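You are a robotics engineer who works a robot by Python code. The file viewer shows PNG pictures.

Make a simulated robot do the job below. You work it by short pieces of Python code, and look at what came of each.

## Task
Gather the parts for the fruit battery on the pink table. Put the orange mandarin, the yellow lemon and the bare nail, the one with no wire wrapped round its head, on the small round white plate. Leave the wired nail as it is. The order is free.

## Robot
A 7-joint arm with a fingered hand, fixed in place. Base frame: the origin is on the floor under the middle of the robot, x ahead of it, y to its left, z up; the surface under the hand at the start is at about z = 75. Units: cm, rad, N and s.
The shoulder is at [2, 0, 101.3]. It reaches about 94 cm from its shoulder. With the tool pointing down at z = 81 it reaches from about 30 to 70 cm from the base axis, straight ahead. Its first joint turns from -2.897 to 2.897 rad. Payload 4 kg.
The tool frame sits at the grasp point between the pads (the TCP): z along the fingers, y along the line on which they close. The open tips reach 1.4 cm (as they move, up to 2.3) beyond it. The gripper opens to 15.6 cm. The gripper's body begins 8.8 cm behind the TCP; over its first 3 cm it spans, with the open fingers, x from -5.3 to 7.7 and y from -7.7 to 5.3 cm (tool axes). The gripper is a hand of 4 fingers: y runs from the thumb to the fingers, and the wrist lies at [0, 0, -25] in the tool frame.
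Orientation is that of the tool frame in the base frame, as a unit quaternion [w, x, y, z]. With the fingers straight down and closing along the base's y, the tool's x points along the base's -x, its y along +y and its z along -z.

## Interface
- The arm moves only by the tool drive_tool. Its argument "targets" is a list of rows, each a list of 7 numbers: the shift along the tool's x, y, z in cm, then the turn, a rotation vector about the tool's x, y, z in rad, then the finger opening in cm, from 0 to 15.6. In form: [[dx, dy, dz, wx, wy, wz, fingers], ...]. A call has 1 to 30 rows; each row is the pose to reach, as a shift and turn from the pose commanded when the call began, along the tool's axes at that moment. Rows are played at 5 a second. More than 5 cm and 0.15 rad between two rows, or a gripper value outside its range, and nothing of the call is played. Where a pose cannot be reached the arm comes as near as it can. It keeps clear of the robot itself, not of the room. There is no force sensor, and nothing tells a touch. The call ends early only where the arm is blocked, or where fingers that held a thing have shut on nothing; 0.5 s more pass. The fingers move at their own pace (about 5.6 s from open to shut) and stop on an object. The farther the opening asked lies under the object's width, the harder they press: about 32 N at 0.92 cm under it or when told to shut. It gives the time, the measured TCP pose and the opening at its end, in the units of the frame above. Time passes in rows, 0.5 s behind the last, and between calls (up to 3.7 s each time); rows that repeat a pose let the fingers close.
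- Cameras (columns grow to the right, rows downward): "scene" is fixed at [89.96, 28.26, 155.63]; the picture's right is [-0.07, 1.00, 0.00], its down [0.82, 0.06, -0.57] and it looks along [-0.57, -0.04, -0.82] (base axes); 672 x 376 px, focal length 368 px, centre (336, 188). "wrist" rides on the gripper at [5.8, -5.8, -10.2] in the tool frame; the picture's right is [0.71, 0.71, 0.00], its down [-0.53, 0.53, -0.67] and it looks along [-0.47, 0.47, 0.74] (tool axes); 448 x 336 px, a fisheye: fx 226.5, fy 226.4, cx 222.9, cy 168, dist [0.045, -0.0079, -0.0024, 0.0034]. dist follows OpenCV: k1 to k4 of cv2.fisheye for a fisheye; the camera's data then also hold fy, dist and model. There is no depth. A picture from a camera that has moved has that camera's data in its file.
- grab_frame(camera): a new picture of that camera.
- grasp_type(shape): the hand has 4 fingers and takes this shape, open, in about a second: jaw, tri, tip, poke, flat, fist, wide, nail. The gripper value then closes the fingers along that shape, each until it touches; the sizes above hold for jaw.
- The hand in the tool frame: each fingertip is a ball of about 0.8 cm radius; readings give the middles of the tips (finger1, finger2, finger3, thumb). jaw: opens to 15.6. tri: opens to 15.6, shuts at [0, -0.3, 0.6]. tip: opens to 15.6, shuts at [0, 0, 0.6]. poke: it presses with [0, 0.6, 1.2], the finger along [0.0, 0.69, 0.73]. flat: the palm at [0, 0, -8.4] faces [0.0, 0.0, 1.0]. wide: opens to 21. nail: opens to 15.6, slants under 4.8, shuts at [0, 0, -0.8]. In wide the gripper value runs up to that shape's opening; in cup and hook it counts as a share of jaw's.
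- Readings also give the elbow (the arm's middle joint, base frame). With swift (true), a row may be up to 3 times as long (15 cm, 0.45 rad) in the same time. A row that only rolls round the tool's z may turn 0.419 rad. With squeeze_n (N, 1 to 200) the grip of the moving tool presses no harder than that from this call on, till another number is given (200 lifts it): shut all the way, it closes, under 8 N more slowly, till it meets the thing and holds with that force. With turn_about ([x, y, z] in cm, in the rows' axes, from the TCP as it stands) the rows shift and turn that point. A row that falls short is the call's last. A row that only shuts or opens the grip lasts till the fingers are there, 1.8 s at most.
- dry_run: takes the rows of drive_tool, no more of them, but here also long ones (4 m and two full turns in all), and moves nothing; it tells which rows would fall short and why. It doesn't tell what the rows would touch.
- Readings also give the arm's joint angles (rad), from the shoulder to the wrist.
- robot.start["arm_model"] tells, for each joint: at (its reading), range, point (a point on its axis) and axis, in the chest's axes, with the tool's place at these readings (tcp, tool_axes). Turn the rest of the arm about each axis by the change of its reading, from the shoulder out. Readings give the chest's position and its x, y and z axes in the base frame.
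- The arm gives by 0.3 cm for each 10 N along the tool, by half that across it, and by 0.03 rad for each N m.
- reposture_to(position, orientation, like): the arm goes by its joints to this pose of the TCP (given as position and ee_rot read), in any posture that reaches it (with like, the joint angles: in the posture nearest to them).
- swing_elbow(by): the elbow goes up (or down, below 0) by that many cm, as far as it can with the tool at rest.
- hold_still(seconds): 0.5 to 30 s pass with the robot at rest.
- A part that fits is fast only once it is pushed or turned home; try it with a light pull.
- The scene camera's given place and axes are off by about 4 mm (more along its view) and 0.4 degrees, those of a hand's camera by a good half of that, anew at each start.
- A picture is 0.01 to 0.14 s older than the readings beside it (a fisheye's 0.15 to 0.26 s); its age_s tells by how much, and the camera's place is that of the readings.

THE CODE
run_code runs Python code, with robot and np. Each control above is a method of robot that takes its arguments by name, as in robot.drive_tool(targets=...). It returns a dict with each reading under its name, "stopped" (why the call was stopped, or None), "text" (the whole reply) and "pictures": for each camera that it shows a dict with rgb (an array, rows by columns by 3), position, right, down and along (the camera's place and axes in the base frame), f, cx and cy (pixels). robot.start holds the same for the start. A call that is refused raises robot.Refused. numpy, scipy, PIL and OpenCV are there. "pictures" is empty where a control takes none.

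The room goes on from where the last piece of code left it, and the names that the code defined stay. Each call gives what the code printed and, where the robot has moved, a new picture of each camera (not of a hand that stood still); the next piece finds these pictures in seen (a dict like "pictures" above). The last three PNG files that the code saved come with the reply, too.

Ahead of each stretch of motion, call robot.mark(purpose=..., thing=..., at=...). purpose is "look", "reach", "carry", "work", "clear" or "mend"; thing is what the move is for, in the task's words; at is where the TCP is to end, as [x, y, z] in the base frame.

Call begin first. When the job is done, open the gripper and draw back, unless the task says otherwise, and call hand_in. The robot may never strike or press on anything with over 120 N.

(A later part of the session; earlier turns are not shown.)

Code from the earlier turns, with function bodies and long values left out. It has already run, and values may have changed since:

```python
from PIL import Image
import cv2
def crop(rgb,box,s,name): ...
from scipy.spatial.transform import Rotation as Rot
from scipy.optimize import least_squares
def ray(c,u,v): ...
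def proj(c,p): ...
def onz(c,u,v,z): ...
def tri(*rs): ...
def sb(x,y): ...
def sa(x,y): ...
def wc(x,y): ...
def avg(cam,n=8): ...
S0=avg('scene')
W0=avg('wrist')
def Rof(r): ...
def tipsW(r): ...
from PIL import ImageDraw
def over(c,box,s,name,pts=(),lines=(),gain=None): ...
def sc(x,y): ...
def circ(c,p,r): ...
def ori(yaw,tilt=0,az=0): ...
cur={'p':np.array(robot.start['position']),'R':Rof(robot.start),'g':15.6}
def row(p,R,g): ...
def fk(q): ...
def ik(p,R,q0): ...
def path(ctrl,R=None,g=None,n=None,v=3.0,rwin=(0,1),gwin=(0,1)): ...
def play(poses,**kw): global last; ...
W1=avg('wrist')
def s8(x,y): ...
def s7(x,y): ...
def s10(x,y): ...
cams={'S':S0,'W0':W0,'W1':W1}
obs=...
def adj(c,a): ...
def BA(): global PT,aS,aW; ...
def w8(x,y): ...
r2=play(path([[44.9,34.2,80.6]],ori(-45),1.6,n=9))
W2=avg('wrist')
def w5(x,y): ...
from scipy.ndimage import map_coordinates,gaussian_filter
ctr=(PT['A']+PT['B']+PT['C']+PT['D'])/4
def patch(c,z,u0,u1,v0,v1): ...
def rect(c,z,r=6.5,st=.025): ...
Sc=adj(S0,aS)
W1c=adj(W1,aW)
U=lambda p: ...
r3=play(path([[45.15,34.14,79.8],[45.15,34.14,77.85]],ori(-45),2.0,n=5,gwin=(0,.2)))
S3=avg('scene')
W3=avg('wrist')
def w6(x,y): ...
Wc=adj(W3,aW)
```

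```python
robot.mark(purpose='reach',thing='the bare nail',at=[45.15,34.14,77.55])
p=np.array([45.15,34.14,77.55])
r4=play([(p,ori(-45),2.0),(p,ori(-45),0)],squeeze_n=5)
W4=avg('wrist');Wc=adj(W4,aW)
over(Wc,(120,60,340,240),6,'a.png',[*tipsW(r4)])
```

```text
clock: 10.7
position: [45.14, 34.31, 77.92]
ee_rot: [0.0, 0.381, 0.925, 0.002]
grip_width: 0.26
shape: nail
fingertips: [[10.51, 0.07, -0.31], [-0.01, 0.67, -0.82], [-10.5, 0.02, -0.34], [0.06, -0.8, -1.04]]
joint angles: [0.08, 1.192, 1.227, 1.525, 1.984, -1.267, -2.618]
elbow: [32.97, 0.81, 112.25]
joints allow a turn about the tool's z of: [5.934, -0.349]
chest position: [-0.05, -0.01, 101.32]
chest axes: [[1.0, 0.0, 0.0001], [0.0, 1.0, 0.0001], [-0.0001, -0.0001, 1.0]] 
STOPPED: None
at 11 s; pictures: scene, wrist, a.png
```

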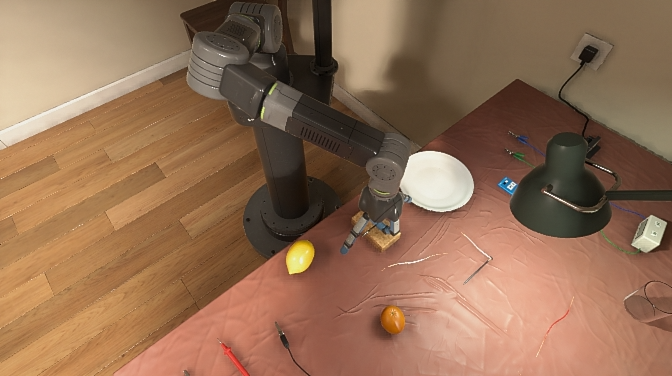

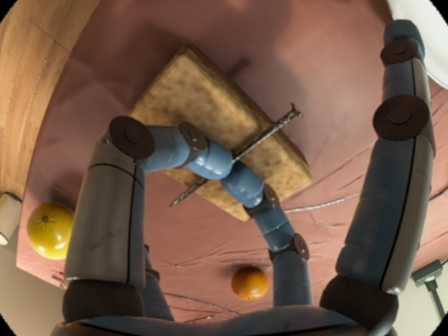

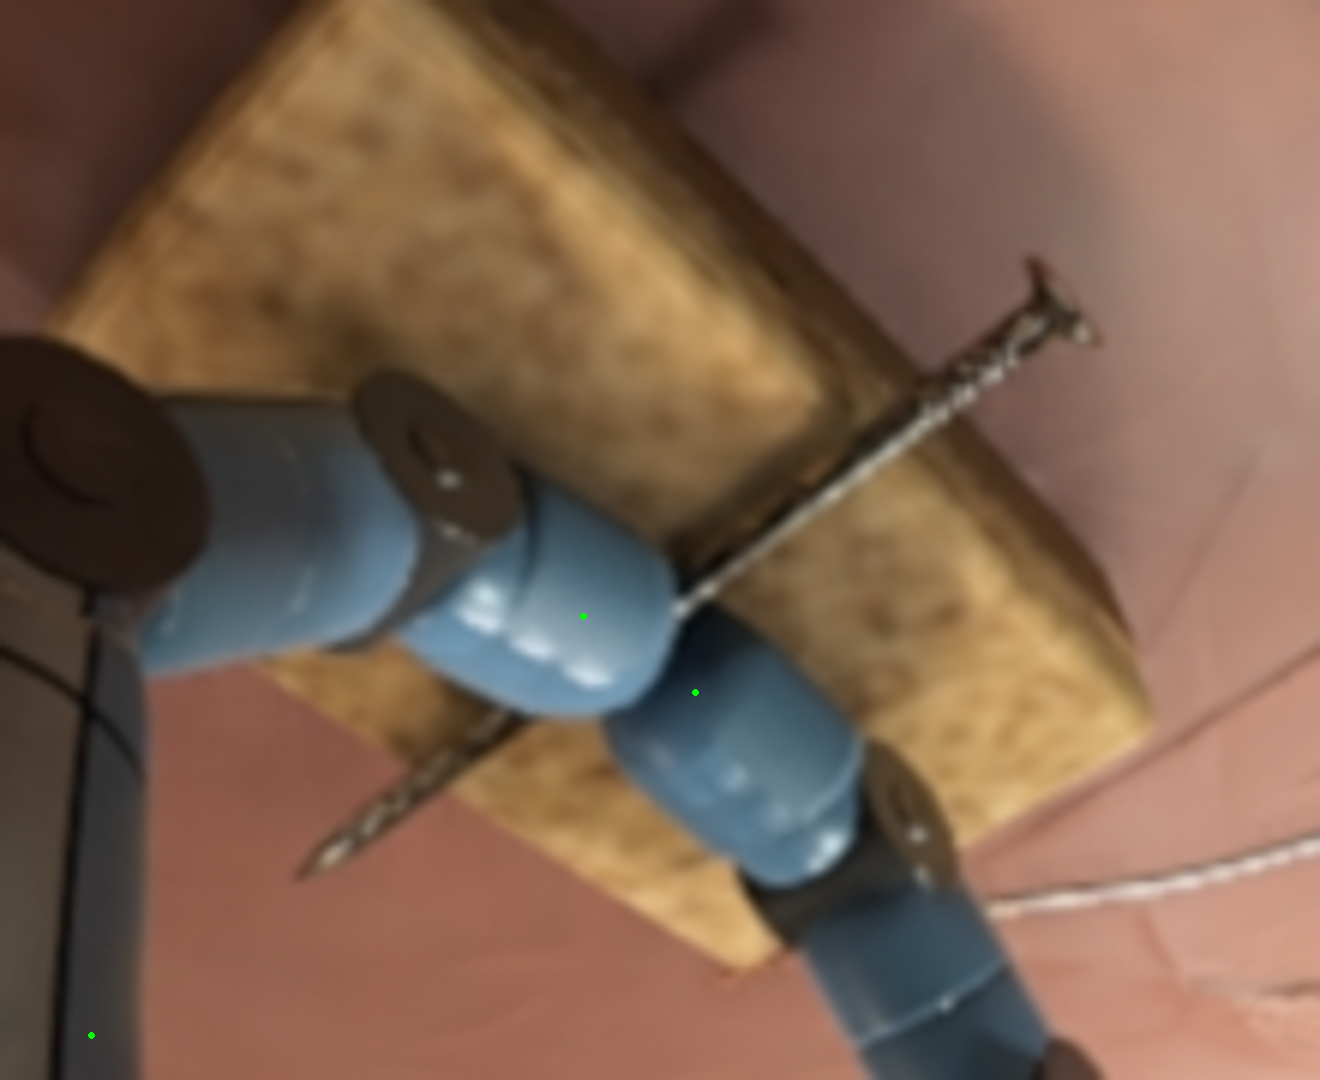

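```python
Sc=adj(S0,aS);W0c=adj(W0,aW)
CT={}
for nm,c,seed in(('S',Sc,(436,181)),('W',W0c,(198,102))):
    big=cv2.resize(c['rgb'][...,2],None,fx=4,fy=4,interpolation=cv2.INTER_LINEAR)
    m=(big>150).astype(np.uint8); n,l=cv2.connectedComponents(m); m=(l==l[seed[1]*4,seed[0]*4]).astype(np.uint8)
    ct=(cv2.findContours(m,cv2.RETR_EXTERNAL,cv2.CHAIN_APPROX_NONE)[0][0][::4,0]+0.5)/4
    for z in (76.5,77,77.5,78):
        p=np.array([onz(c,*u,z)[:2] for u in ct]); f=least_squares(lambda a:np.linalg.norm(p-a[:2],axis=1)-a[2],[30,50,10],loss='soft_l1',f_scale=.1)
        print(nm,z,f.x,np.std(f.fun))
inner=[(390+x/12,143+y/12) for x,y in [(285,420),(350,325),(490,283),(640,320),(735,400),(775,530),(720,635),(580,678),(440,650),(340,570)]]
for z in (75.3,75.6,76,76.4):
    p=np.array([onz(Sc,*u,z)[:2] for u in inner]); print(z,least_squares(lambda a:np.linalg.norm(p-a[:2],axis=1)-a[2],[30,50,5]).x)
robot.mark(purpose='carry',thing='the bare nail',at=[29.9,49.3,76.6])
r5=play([(np.array([45.15,34.14,77.55+0.8*i]),ori(-45),0) for i in range(1,5)])
W5=avg('wrist');Wc=adj(W5,aW)
over(Wc,(120,60,340,240),6,'a.png',[*tipsW(r5)])
```

```text
S 76.5 [29.33 49.55  9.99] 0.05711971792628339
S 77 [29.72 49.41  9.93] 0.056759128474531226
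S 77.5 [30.1  49.28  9.87] 0.05639854088372713
S 78 [30.48 49.14  9.8 ] 0.05603795514001519
W 76.5 [30.1  49.7  10.13] 0.06879337407107969
W 77 [29.88 49.57 10.  ] 0.06791941794449306
W 77.5 [29.66 49.43  9.87] 0.06704581782413865
W 78 [29.43 49.3   9.75] 0.06617257454428953
75.3 [29.43 49.51  5.46]
75.6 [29.66 49.43  5.44]
76 [29.96 49.32  5.41]
76.4 [30.25 49.22  5.38]
clock: 11.9
position: [44.97, 34.15, 80.75]
ee_rot: [-0.001, 0.381, 0.925, 0.001]
grip_width: 0.02
shape: nail
fingertips: [[9.46, 0.01, 0.27], [-0.01, 0.6, -0.78], [-9.37, -0.02, 0.21], [0.04, -0.68, -0.85]]
joint angles: [0.094, 1.152, 1.264, 1.522, 2.021, -1.309, -2.628]
elbow: [32.85, 0.65, 113.38]
joints allow a turn about the tool's z of: [5.934, -0.349]
chest position: [-0.04, -0.0, 101.32]
chest axes: [[1.0, 0.0, 0.0], [0.0, 1.0, 0.0], [0.0, 0.0, 1.0]] 
STOPPED: None
at 12 s; pictures: scene, wrist, a.png
```

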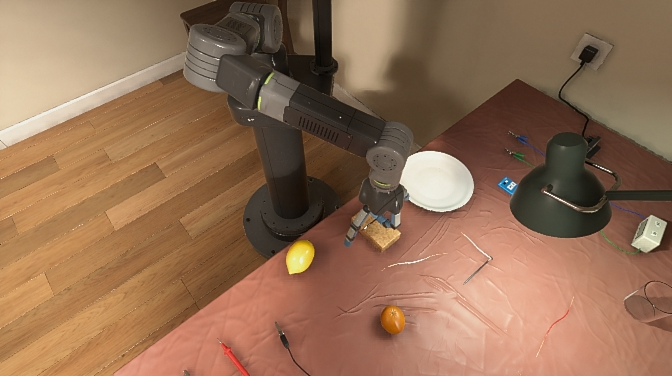

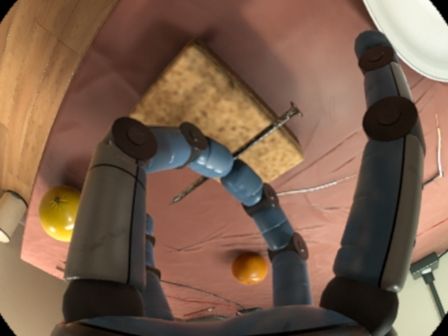

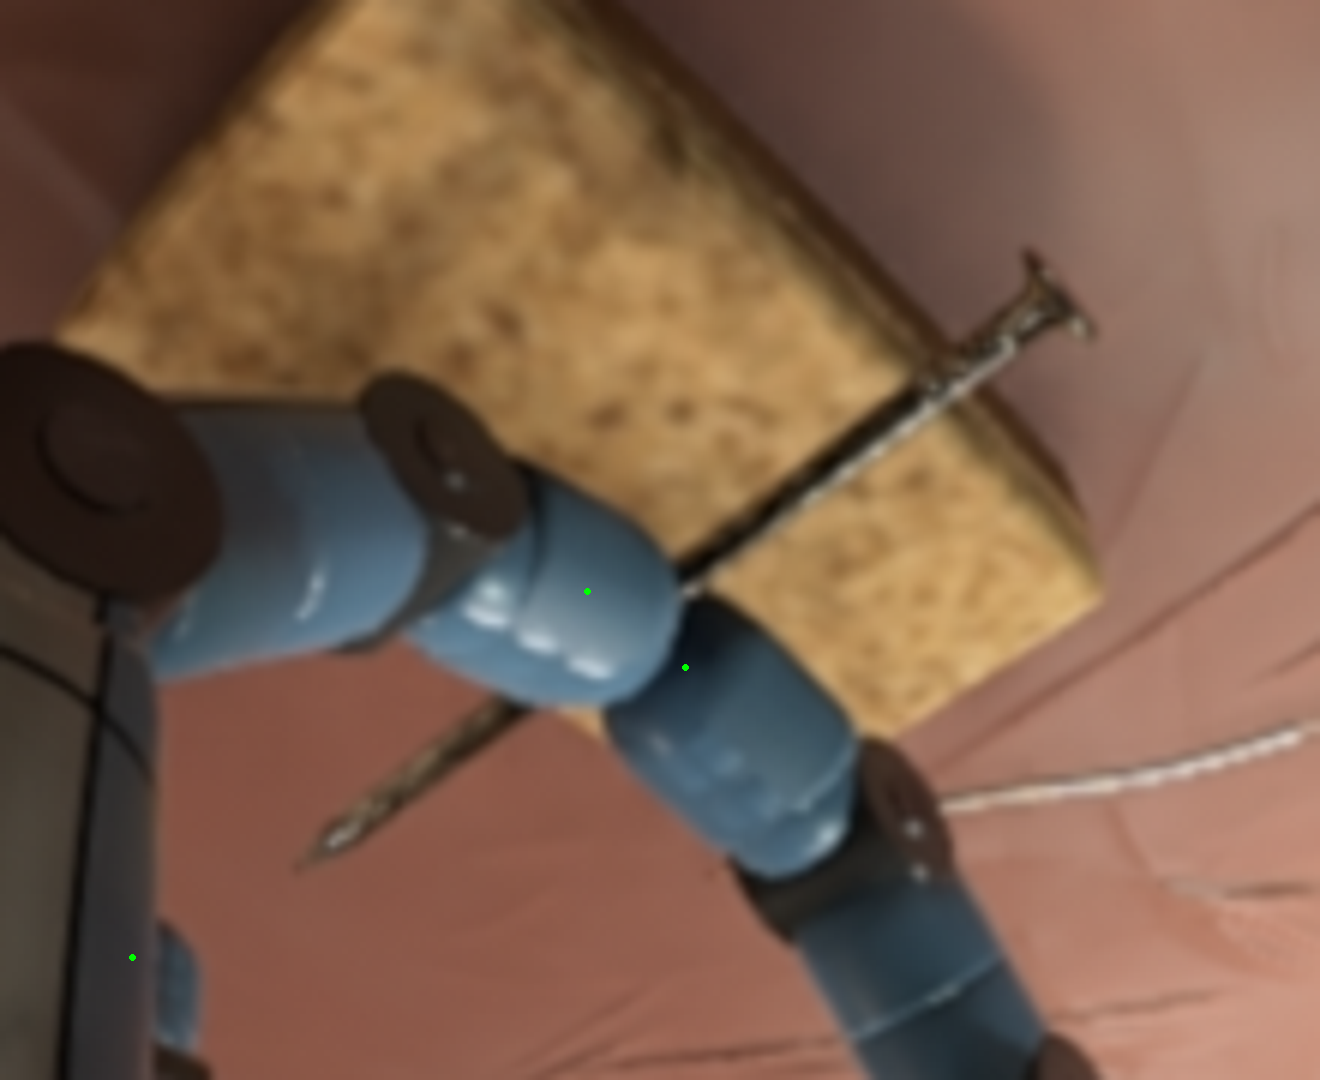

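```python
PC=np.array([29.8,49.45,0])
def az(a): return np.array([np.cos(np.radians(a)),np.sin(np.radians(a)),0])
tgt=PC+4.5*az(30)+[0,0,80.5]
robot.mark(purpose='carry',thing='the bare nail',at=[float(tgt[0]),float(tgt[1]),76.8])
r6=play(path([[44.5,35.2,84],[tgt[0]+.7,tgt[1]-1,83.5],tgt],ori(-60),0,n=11))
S6=avg('scene');W6=avg('wrist');Wc=adj(W6,aW)
ring=lambda r,z:[PC+r*az(a)+[0,0,z] for a in range(0,361,5)]
over(Wc,(0,0,448,336),3,'a.png',[*tipsW(r6)],[ring(9.95,77.15),ring(5.4,75.8)])
over(adj(S6,aS),(370,100,520,240),8,'b.png',tipsW(r6))
```

```text
clock: 14.5
position: [33.63, 51.81, 80.42]
ee_rot: [-0.002, 0.497, 0.867, 0.0]
grip_width: 0.02
shape: nail
fingertips: [[9.46, 0.01, 0.27], [-0.01, 0.6, -0.78], [-9.37, -0.02, 0.21], [0.04, -0.68, -0.85]]
joint angles: [-0.424, 1.215, 1.19, 1.222, 2.051, -1.36, -2.145]
elbow: [28.68, 16.12, 111.54]
joints allow a turn about the tool's z of: [5.411, -0.873]
chest position: [-0.04, -0.0, 101.32]
chest axes: [[1.0, 0.0, 0.0], [0.0, 1.0, 0.0], [0.0, 0.0, 1.0]] 
STOPPED: None
at 15 s; pictures: scene, wrist, a.png, b.png
```

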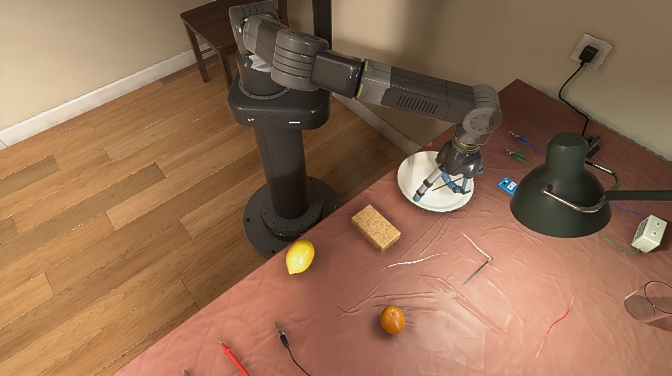

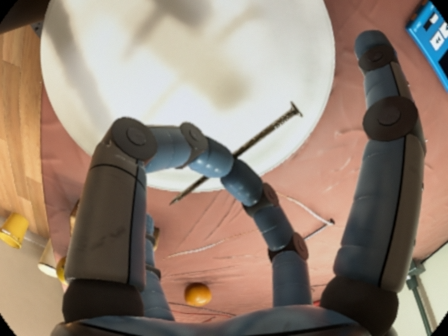

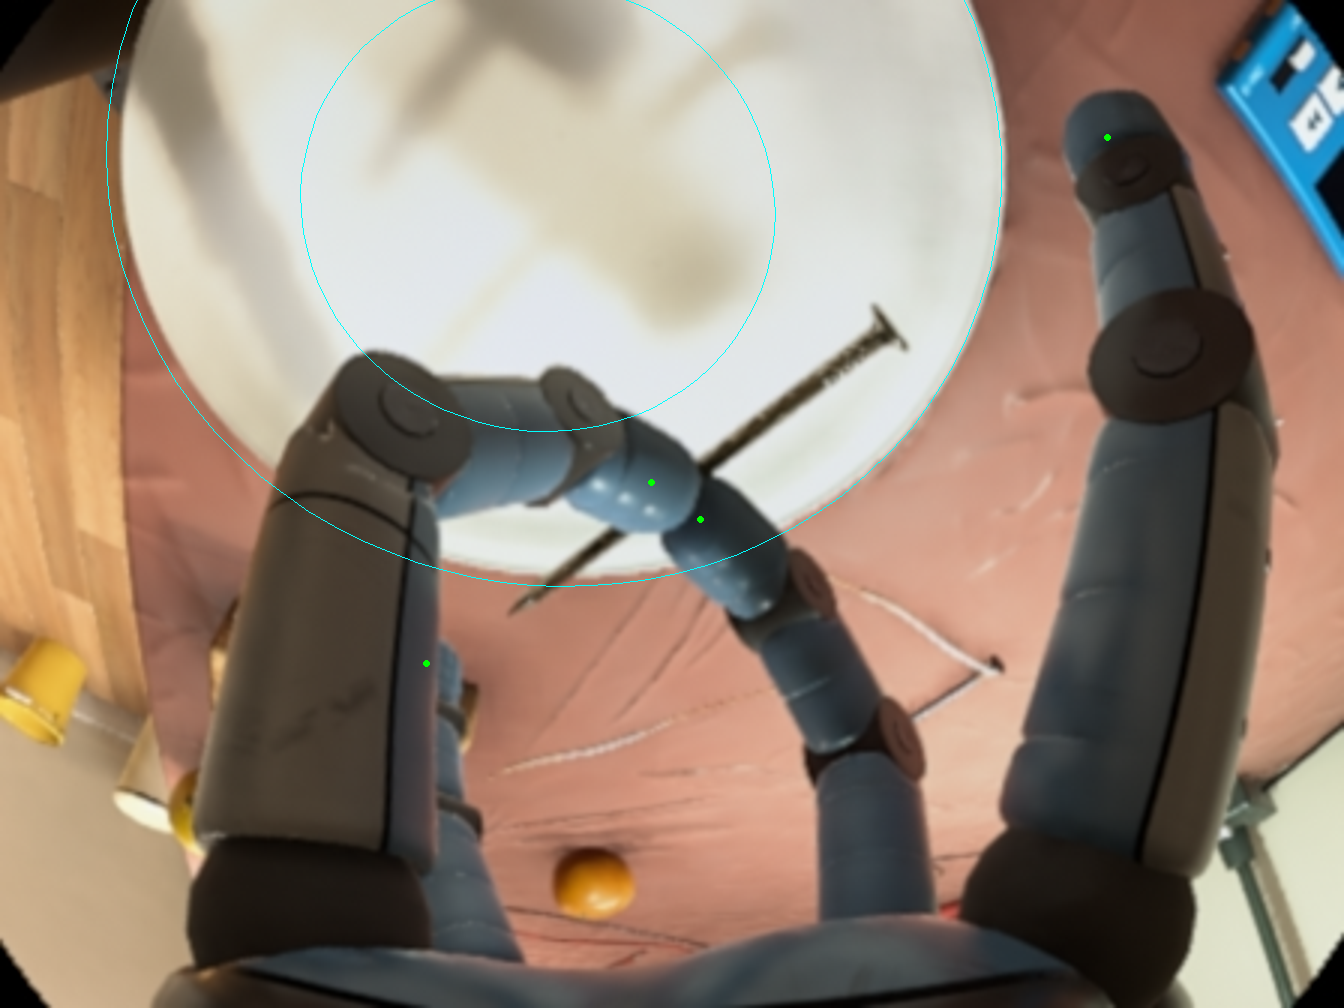

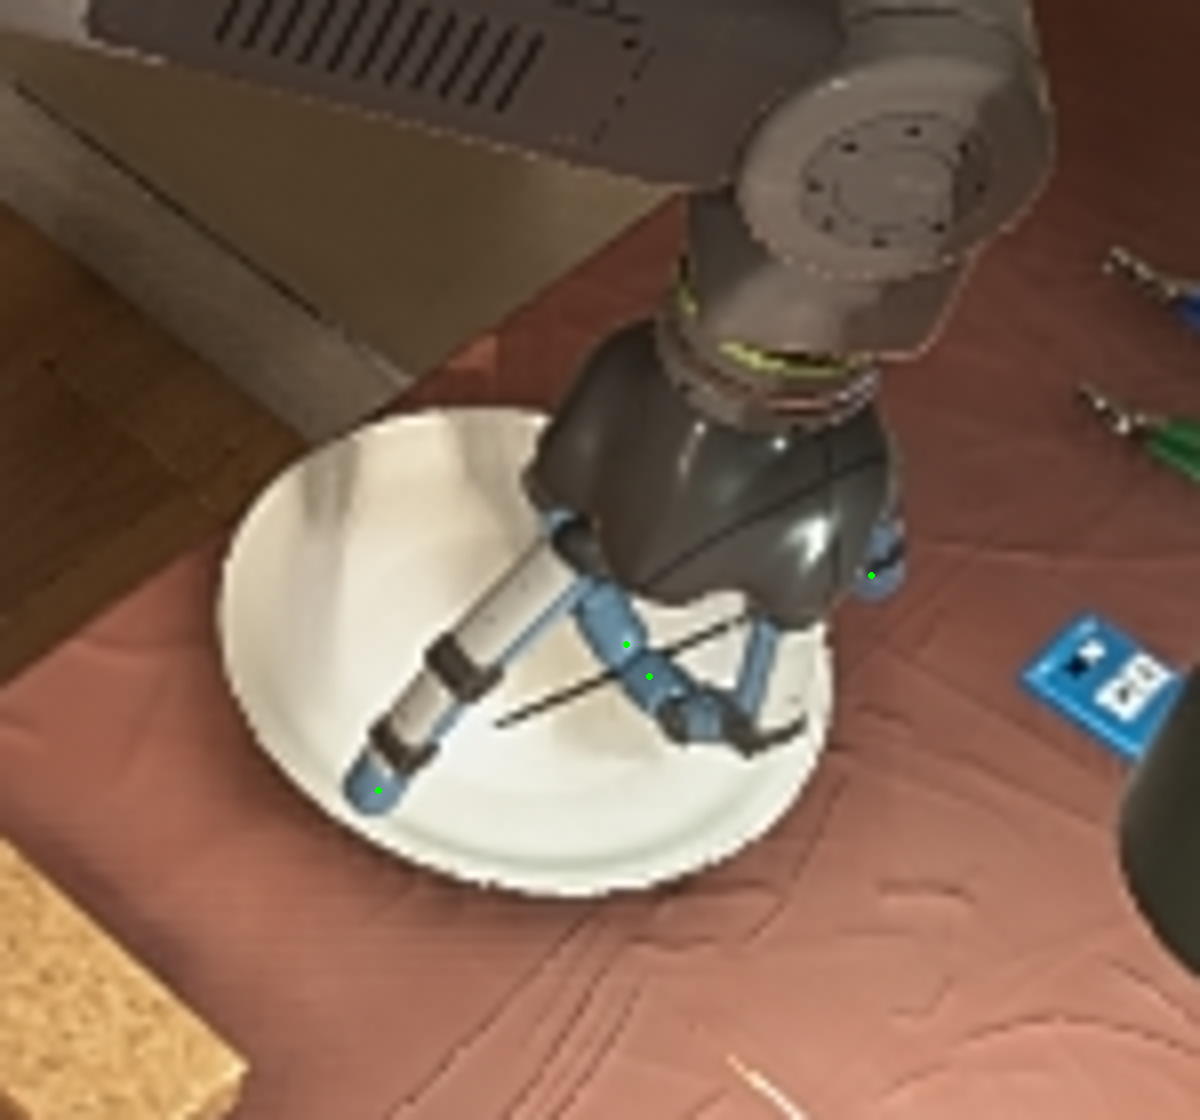

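```python
def edgepts(c,angs,r0=9.9,z=77.1):
    out=[]
    for a in angs:
        rs=np.linspace(r0-.8,r0+.9,70); uv=proj(c,np.array([PC+r*az(a)+[0,0,z] for r in rs]))
        if uv.min()<2: continue
        v=map_coordinates(c['rgb'][...,2].astype(float),[uv[:,1]-.5,uv[:,0]-.5],order=1); d=np.gradient(gaussian_filter(v,2)); i=d.argmin()
        if v[:10].min()>130 and v[0]-v[-1]>50: out.append(uv[i])
    return out
E=[(c,edgepts(c,range(0,360,5))) for c in (Sc,W0c,Wc,adj(W1,aW),adj(W2,aW))]
print([len(e) for c,e in E])
def f(a): return np.concatenate([[np.linalg.norm(onz(c,*u,a[3])[:2]-a[:2])-a[2] for u in e] for c,e in E])
s=least_squares(f,[29.8,49.4,9.9,77.1],loss='soft_l1',f_scale=.08);print(s.x,np.std(s.fun))
for z in (76.8,77.1,77.4):
    p=np.array([onz(Wc,*u,z)[:2] for u in E[2][1]]); ff=least_squares(lambda a:np.linalg.norm(p-a[:2],axis=1)-a[2],[30,50,10],loss='soft_l1',f_scale=.1);print(z,ff.x,np.std(ff.fun))
def totool(r,c,uv,ax,val):
    o,d=ray(c,*uv); o=Rof(r).inv().apply(o-r['position']); d=Rof(r).inv().apply(d); return o+d*(val-o[ax])/d[ax]
for y in (-.8,-1): print(totool(r6,Wc,wc(1128,166),1,y),totool(r6,Wc,wc(1168,345),1,y))
print('nail',totool(r6,Wc,wc(890,328),1,-.04),totool(r6,Wc,wc(508,614),1,-.04))
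over(Wc,(80,0,300,160),6,'a.png',gain=(150,245))
over(adj(S6,aS),(395,148,478,215),14,'b.png',gain=(150,255))
```

```text
[72, 72, 36, 15, 6]
[29.73 49.53 10.   76.94] 0.12700116469977515
76.8 [29.81 49.66 10.  ] 0.03343390821008114
77.1 [29.72 49.75  9.78] 0.03268355712681854
77.4 [29.64 49.84  9.55] 0.03193339348640417
[ 8.65 -0.8  -2.01] [ 7.14 -0.8  -4.9 ]
[ 8.52 -1.   -2.32] [ 7.08 -1.   -5.1 ]
nail [ 4.68 -0.04 -0.46] [-5.26 -0.04 -0.37]
at 15 s; pictures: a.png, b.png
```

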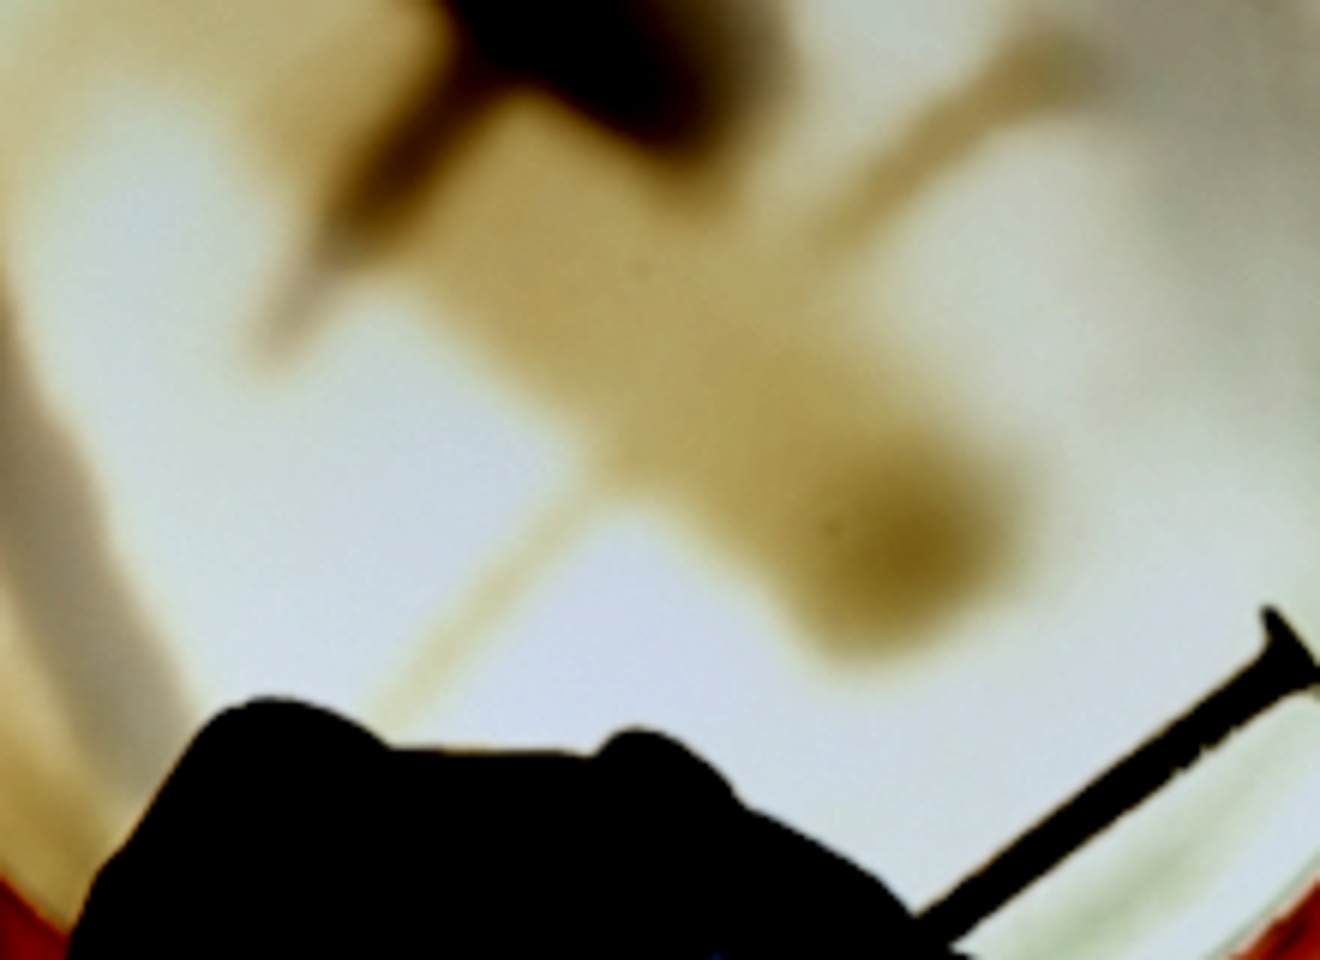

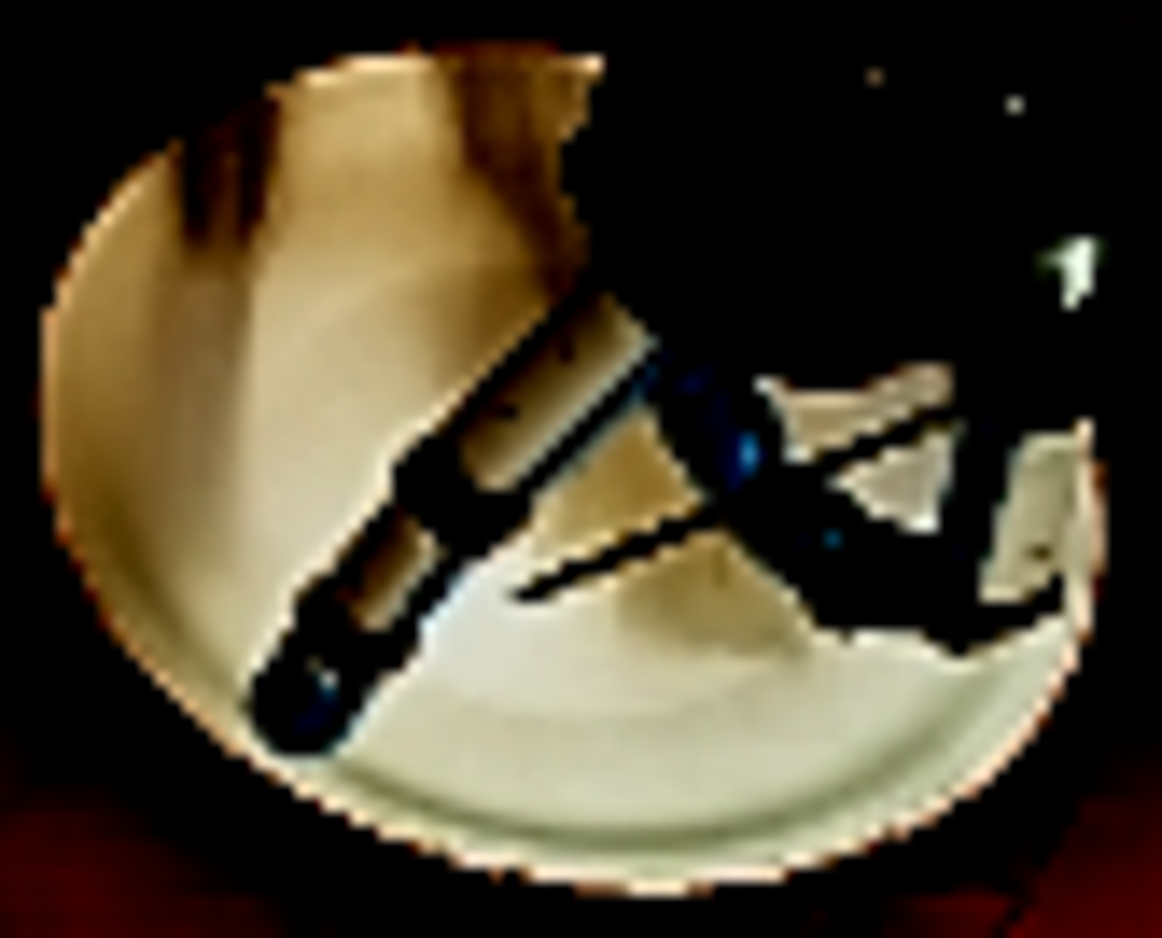

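```python
PC=np.array([29.78,49.62,0])
robot.mark(purpose='carry',thing='the bare nail',at=[35.03,52.55,76.4])
r7=play(path([[35.03,52.55,79.3],[35.03,52.55,78.3],[35.03,52.55,76.4]],ori(-60),0,n=6))
S7=avg('scene');W7=avg('wrist');Wc=adj(W7,aW)
over(Wc,(0,0,448,336),3,'a.png',[*tipsW(r7)],[ring(9.97,76.9)])
over(adj(S7,aS),(370,110,520,240),8,'b.png',tipsW(r7),[ring(9.97,76.9)])
```

```text
clock: 16.3
position: [34.97, 52.68, 76.37]
ee_rot: [-0.002, 0.497, 0.867, 0.0]
grip_width: 0.02
shape: nail
fingertips: [[9.46, 0.01, 0.27], [-0.01, 0.6, -0.78], [-9.37, -0.02, 0.21], [0.04, -0.68, -0.85]]
joint angles: [-0.463, 1.293, 1.148, 1.143, 2.016, -1.323, -2.182]
elbow: [28.95, 17.08, 109.11]
joints allow a turn about the tool's z of: [5.411, -0.873]
chest position: [-0.04, -0.0, 101.32]
chest axes: [[1.0, 0.0, 0.0], [0.0, 1.0, 0.0], [0.0, 0.0, 1.0]] 
STOPPED: None
at 16 s; pictures: scene, wrist, a.png, b.png
```

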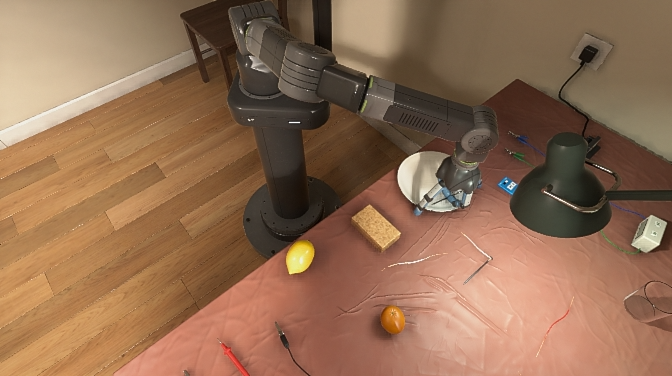

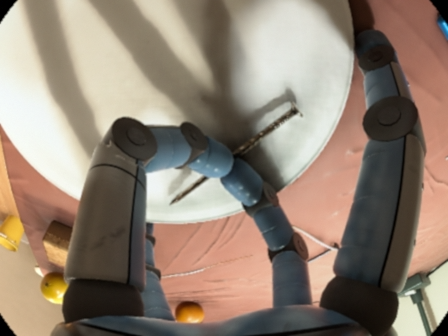

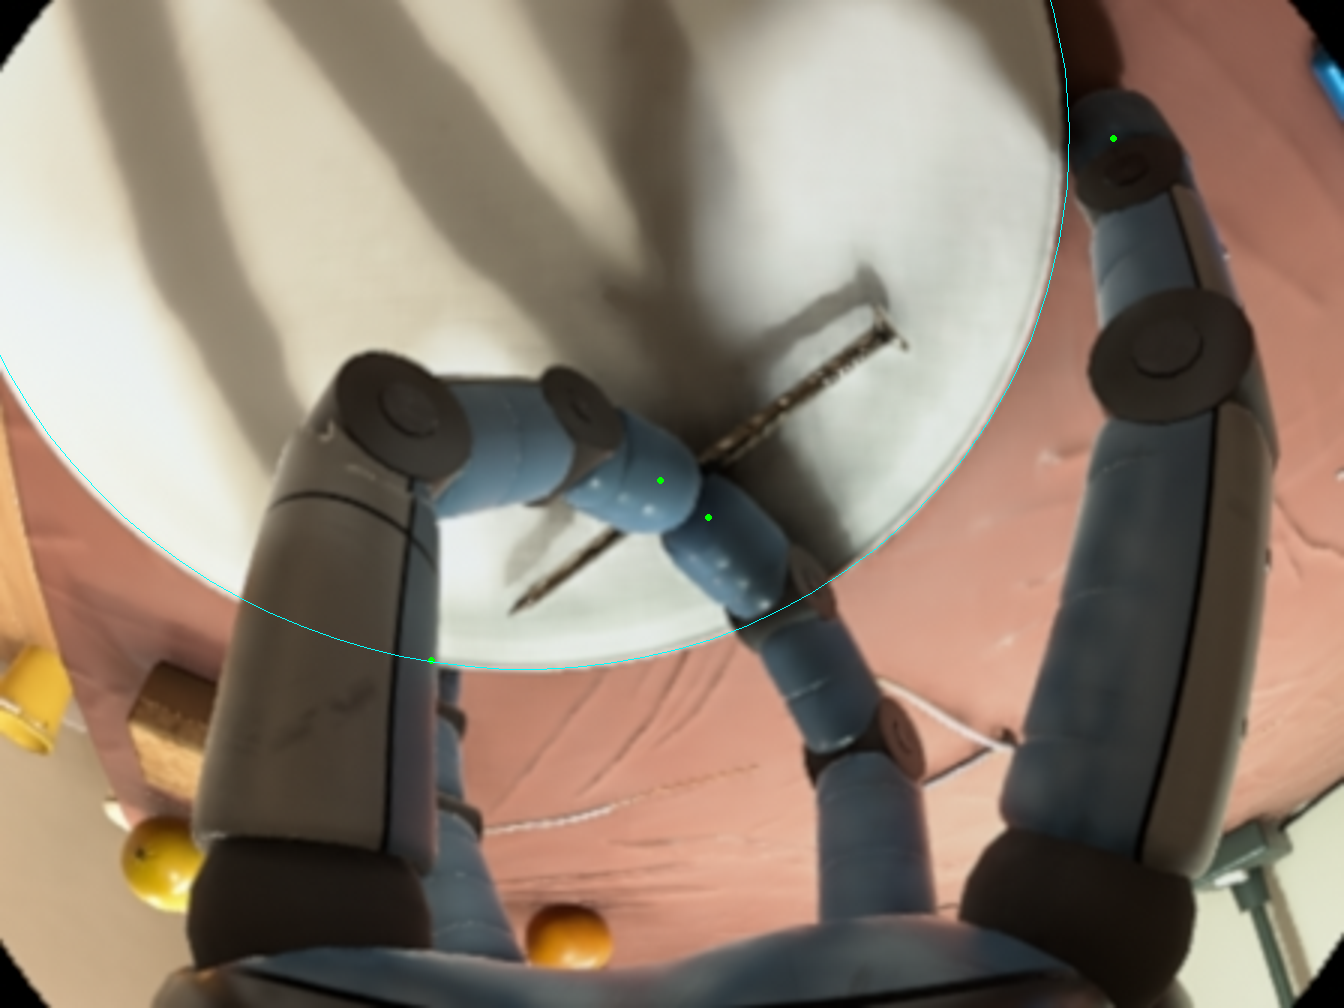

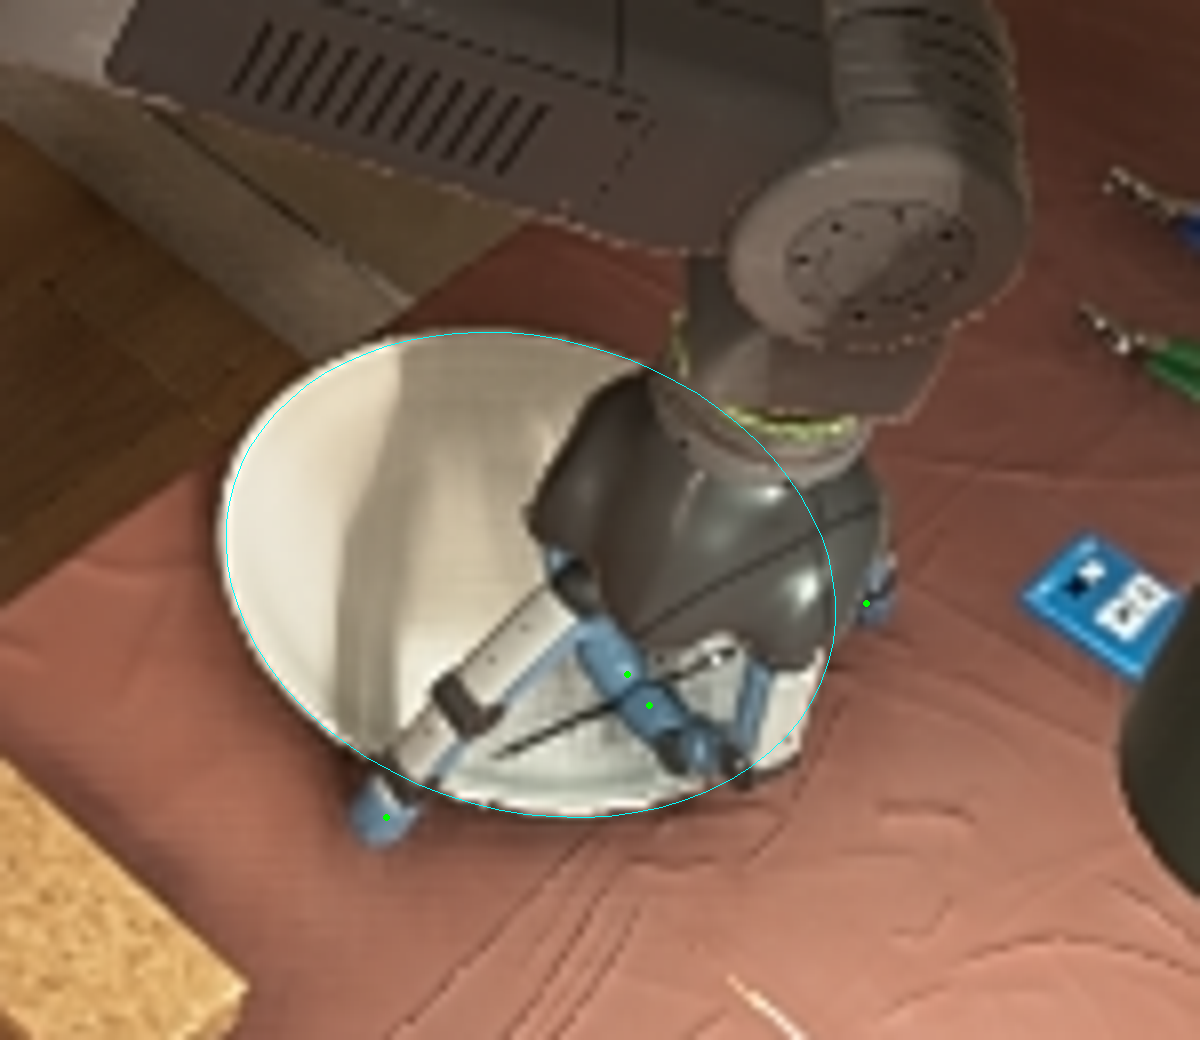

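```python
def sil(c,p,kind):
    u=proj(c,p); up=4
    big=cv2.resize(c['rgb'],None,fx=up,fy=up,interpolation=cv2.INTER_CUBIC).astype(float); r,g,b=big[...,0],big[...,1],big[...,2]
    m=((g-b)/(g+12)>(0.33 if kind=='l' else 0.40))&(r>60)
    m=cv2.morphologyEx(m.astype(np.uint8),cv2.MORPH_OPEN,np.ones((5,5),np.uint8))
    cs=cv2.findContours(m,cv2.RETR_EXTERNAL,cv2.CHAIN_APPROX_NONE)[0]
    k=max(cs,key=lambda k:cv2.pointPolygonTest(k,(float(u[0]*up),float(u[1]*up)),True))
    return (k[::5,0]+.5)/up
def efit(views,p0,kind):
    D=[(c,sil(c,p0[:3],kind)) for c in views]; RY=[(c['position'],np.array([ray(c,*u)[1] for u in s])) for c,s in D]
    def f(a):
        M=Rot.from_euler('z',a[6]).as_matrix().T/a[3:6,None]; out=[]
        for o,d in RY:
            oo=M@(o-a[:3]); dd=d@M.T; dd/=np.linalg.norm(dd,axis=1)[:,None]; out.append((np.linalg.norm(np.cross(oo,dd),axis=1)-1)*2.7)
        return np.concatenate(out)
    s=least_squares(f,p0,loss='cauchy',f_scale=.1); print(s.x[:6],np.degrees(s.x[6]),np.median(abs(s.fun)))
    ims=[]
    for c,pts in D:
        u=proj(c,s.x[:3]).astype(int); box=(u[0]-40,u[1]-40,u[0]+40,u[1]+40); im=Image.fromarray(c['rgb']).crop(box).resize((400,400),Image.BICUBIC); d=ImageDraw.Draw(im)
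        for q in pts: d.point(tuple((q-box[:2])*5),fill=(0,0,255))
        ims.append(np.array(im))
    return s.x,np.hstack(ims)
L,i1=efit([Sc,W0c,adj(W3,aW),adj(W4,aW)],np.array([54.5,16.3,77.7,3.7,2.7,2.7,-.3]),'l')
M_,i2=efit([Sc,adj(W1,aW),adj(W3,aW),adj(W6,aW)],np.array([67.3,37.5,77.4,2.9,2.5,2.3,.4]),'m')
Image.fromarray(np.vstack([i1,i2])).save('a.png')
print(onz(Sc,*s8(160,392),77.8))
```

```text
[54.86 16.79 77.73  4.44  3.01  2.42] -28.663519059280777 0.14327770696162723
[67.07 37.74 77.16  2.86  2.44  1.94] 10.326790941249305 0.08160660317392356
[58.99 14.96 77.8 ]
at 16 s; pictures: a.png
```

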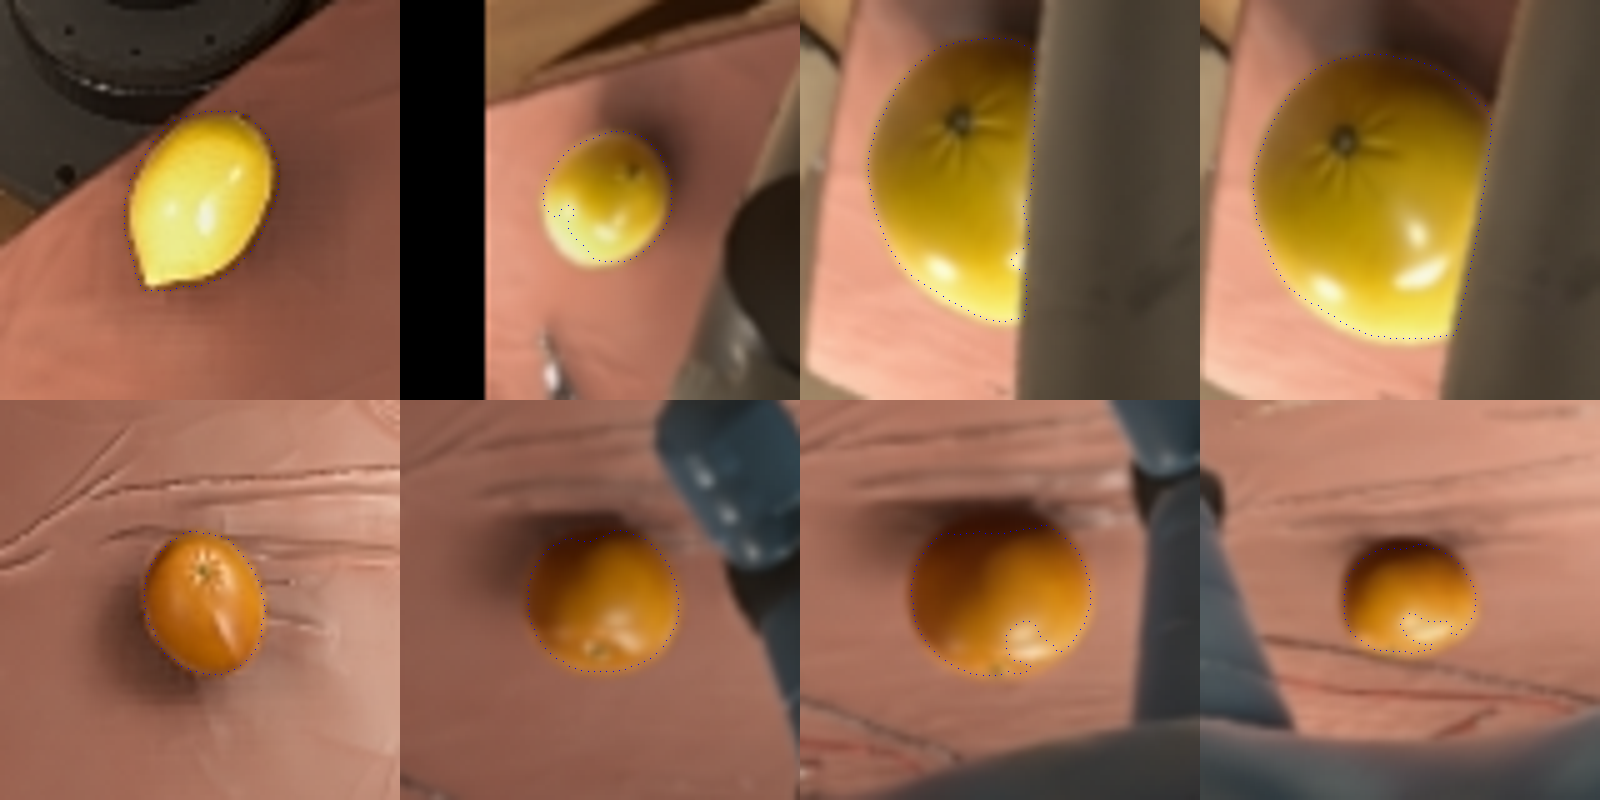

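```python
robot.mark(purpose='clear',thing='the bare nail',at=[36.5,50,84])
rows=[(cur['p'].copy(),cur['R'],2.0)]
cur['g']=2.0
rows+=path([[35.03,52.55,82],[36.5,50,84]],ori(-61),4.5,n=6,gwin=(.3,1))
r8=play(rows)
S8=avg('scene');W8=avg('wrist');Wc=adj(W8,aW)
over(Wc,(0,0,448,336),3,'a.png',[],[ring(9.97,76.9)])
over(adj(S8,aS),(370,110,520,240),8,'b.png',[],[ring(9.97,76.9)])
print(robot.dry_run(targets=[row([54.86,16.8,86],ori(-69),9),row([54.86,16.8,78],ori(-69),9),row([54.86,16.8,86],ori(-69),9),row([27.5,52,85],ori(-20),9),row([27.5,52,78.5],ori(-20),9)])['text'])
```

```text
clock: 19.1
position: [36.52, 50.0, 83.96]
ee_rot: [-0.003, 0.505, 0.863, 0.002]
grip_width: 4.68
shape: nail
fingertips: [[11.07, 0.0, -0.69], [0.0, 2.96, -0.77], [-11.52, 0.01, -1.09], [-0.02, -3.1, -0.76]]
joint angles: [-0.368, 1.171, 1.222, 1.201, 2.077, -1.414, -2.196]
elbow: [28.99, 14.08, 113.24]
joints allow a turn about the tool's z of: [5.411, -0.873]
chest position: [-0.04, -0.0, 101.32]
chest axes: [[1.0, 0.0, 0.0], [0.0, 1.0, 0.0], [0.0, 0.0, 1.0]] 
STOPPED: None
every row is in reach
fingertips at the last pose, as now bent (base frame): [[17.0, 55.9, 79.4], [28.5, 54.9, 79.3], [38.3, 48.1, 79.6], [26.4, 49.2, 79.3]]
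at 19 s; pictures: scene, wrist, a.png, b.png
```

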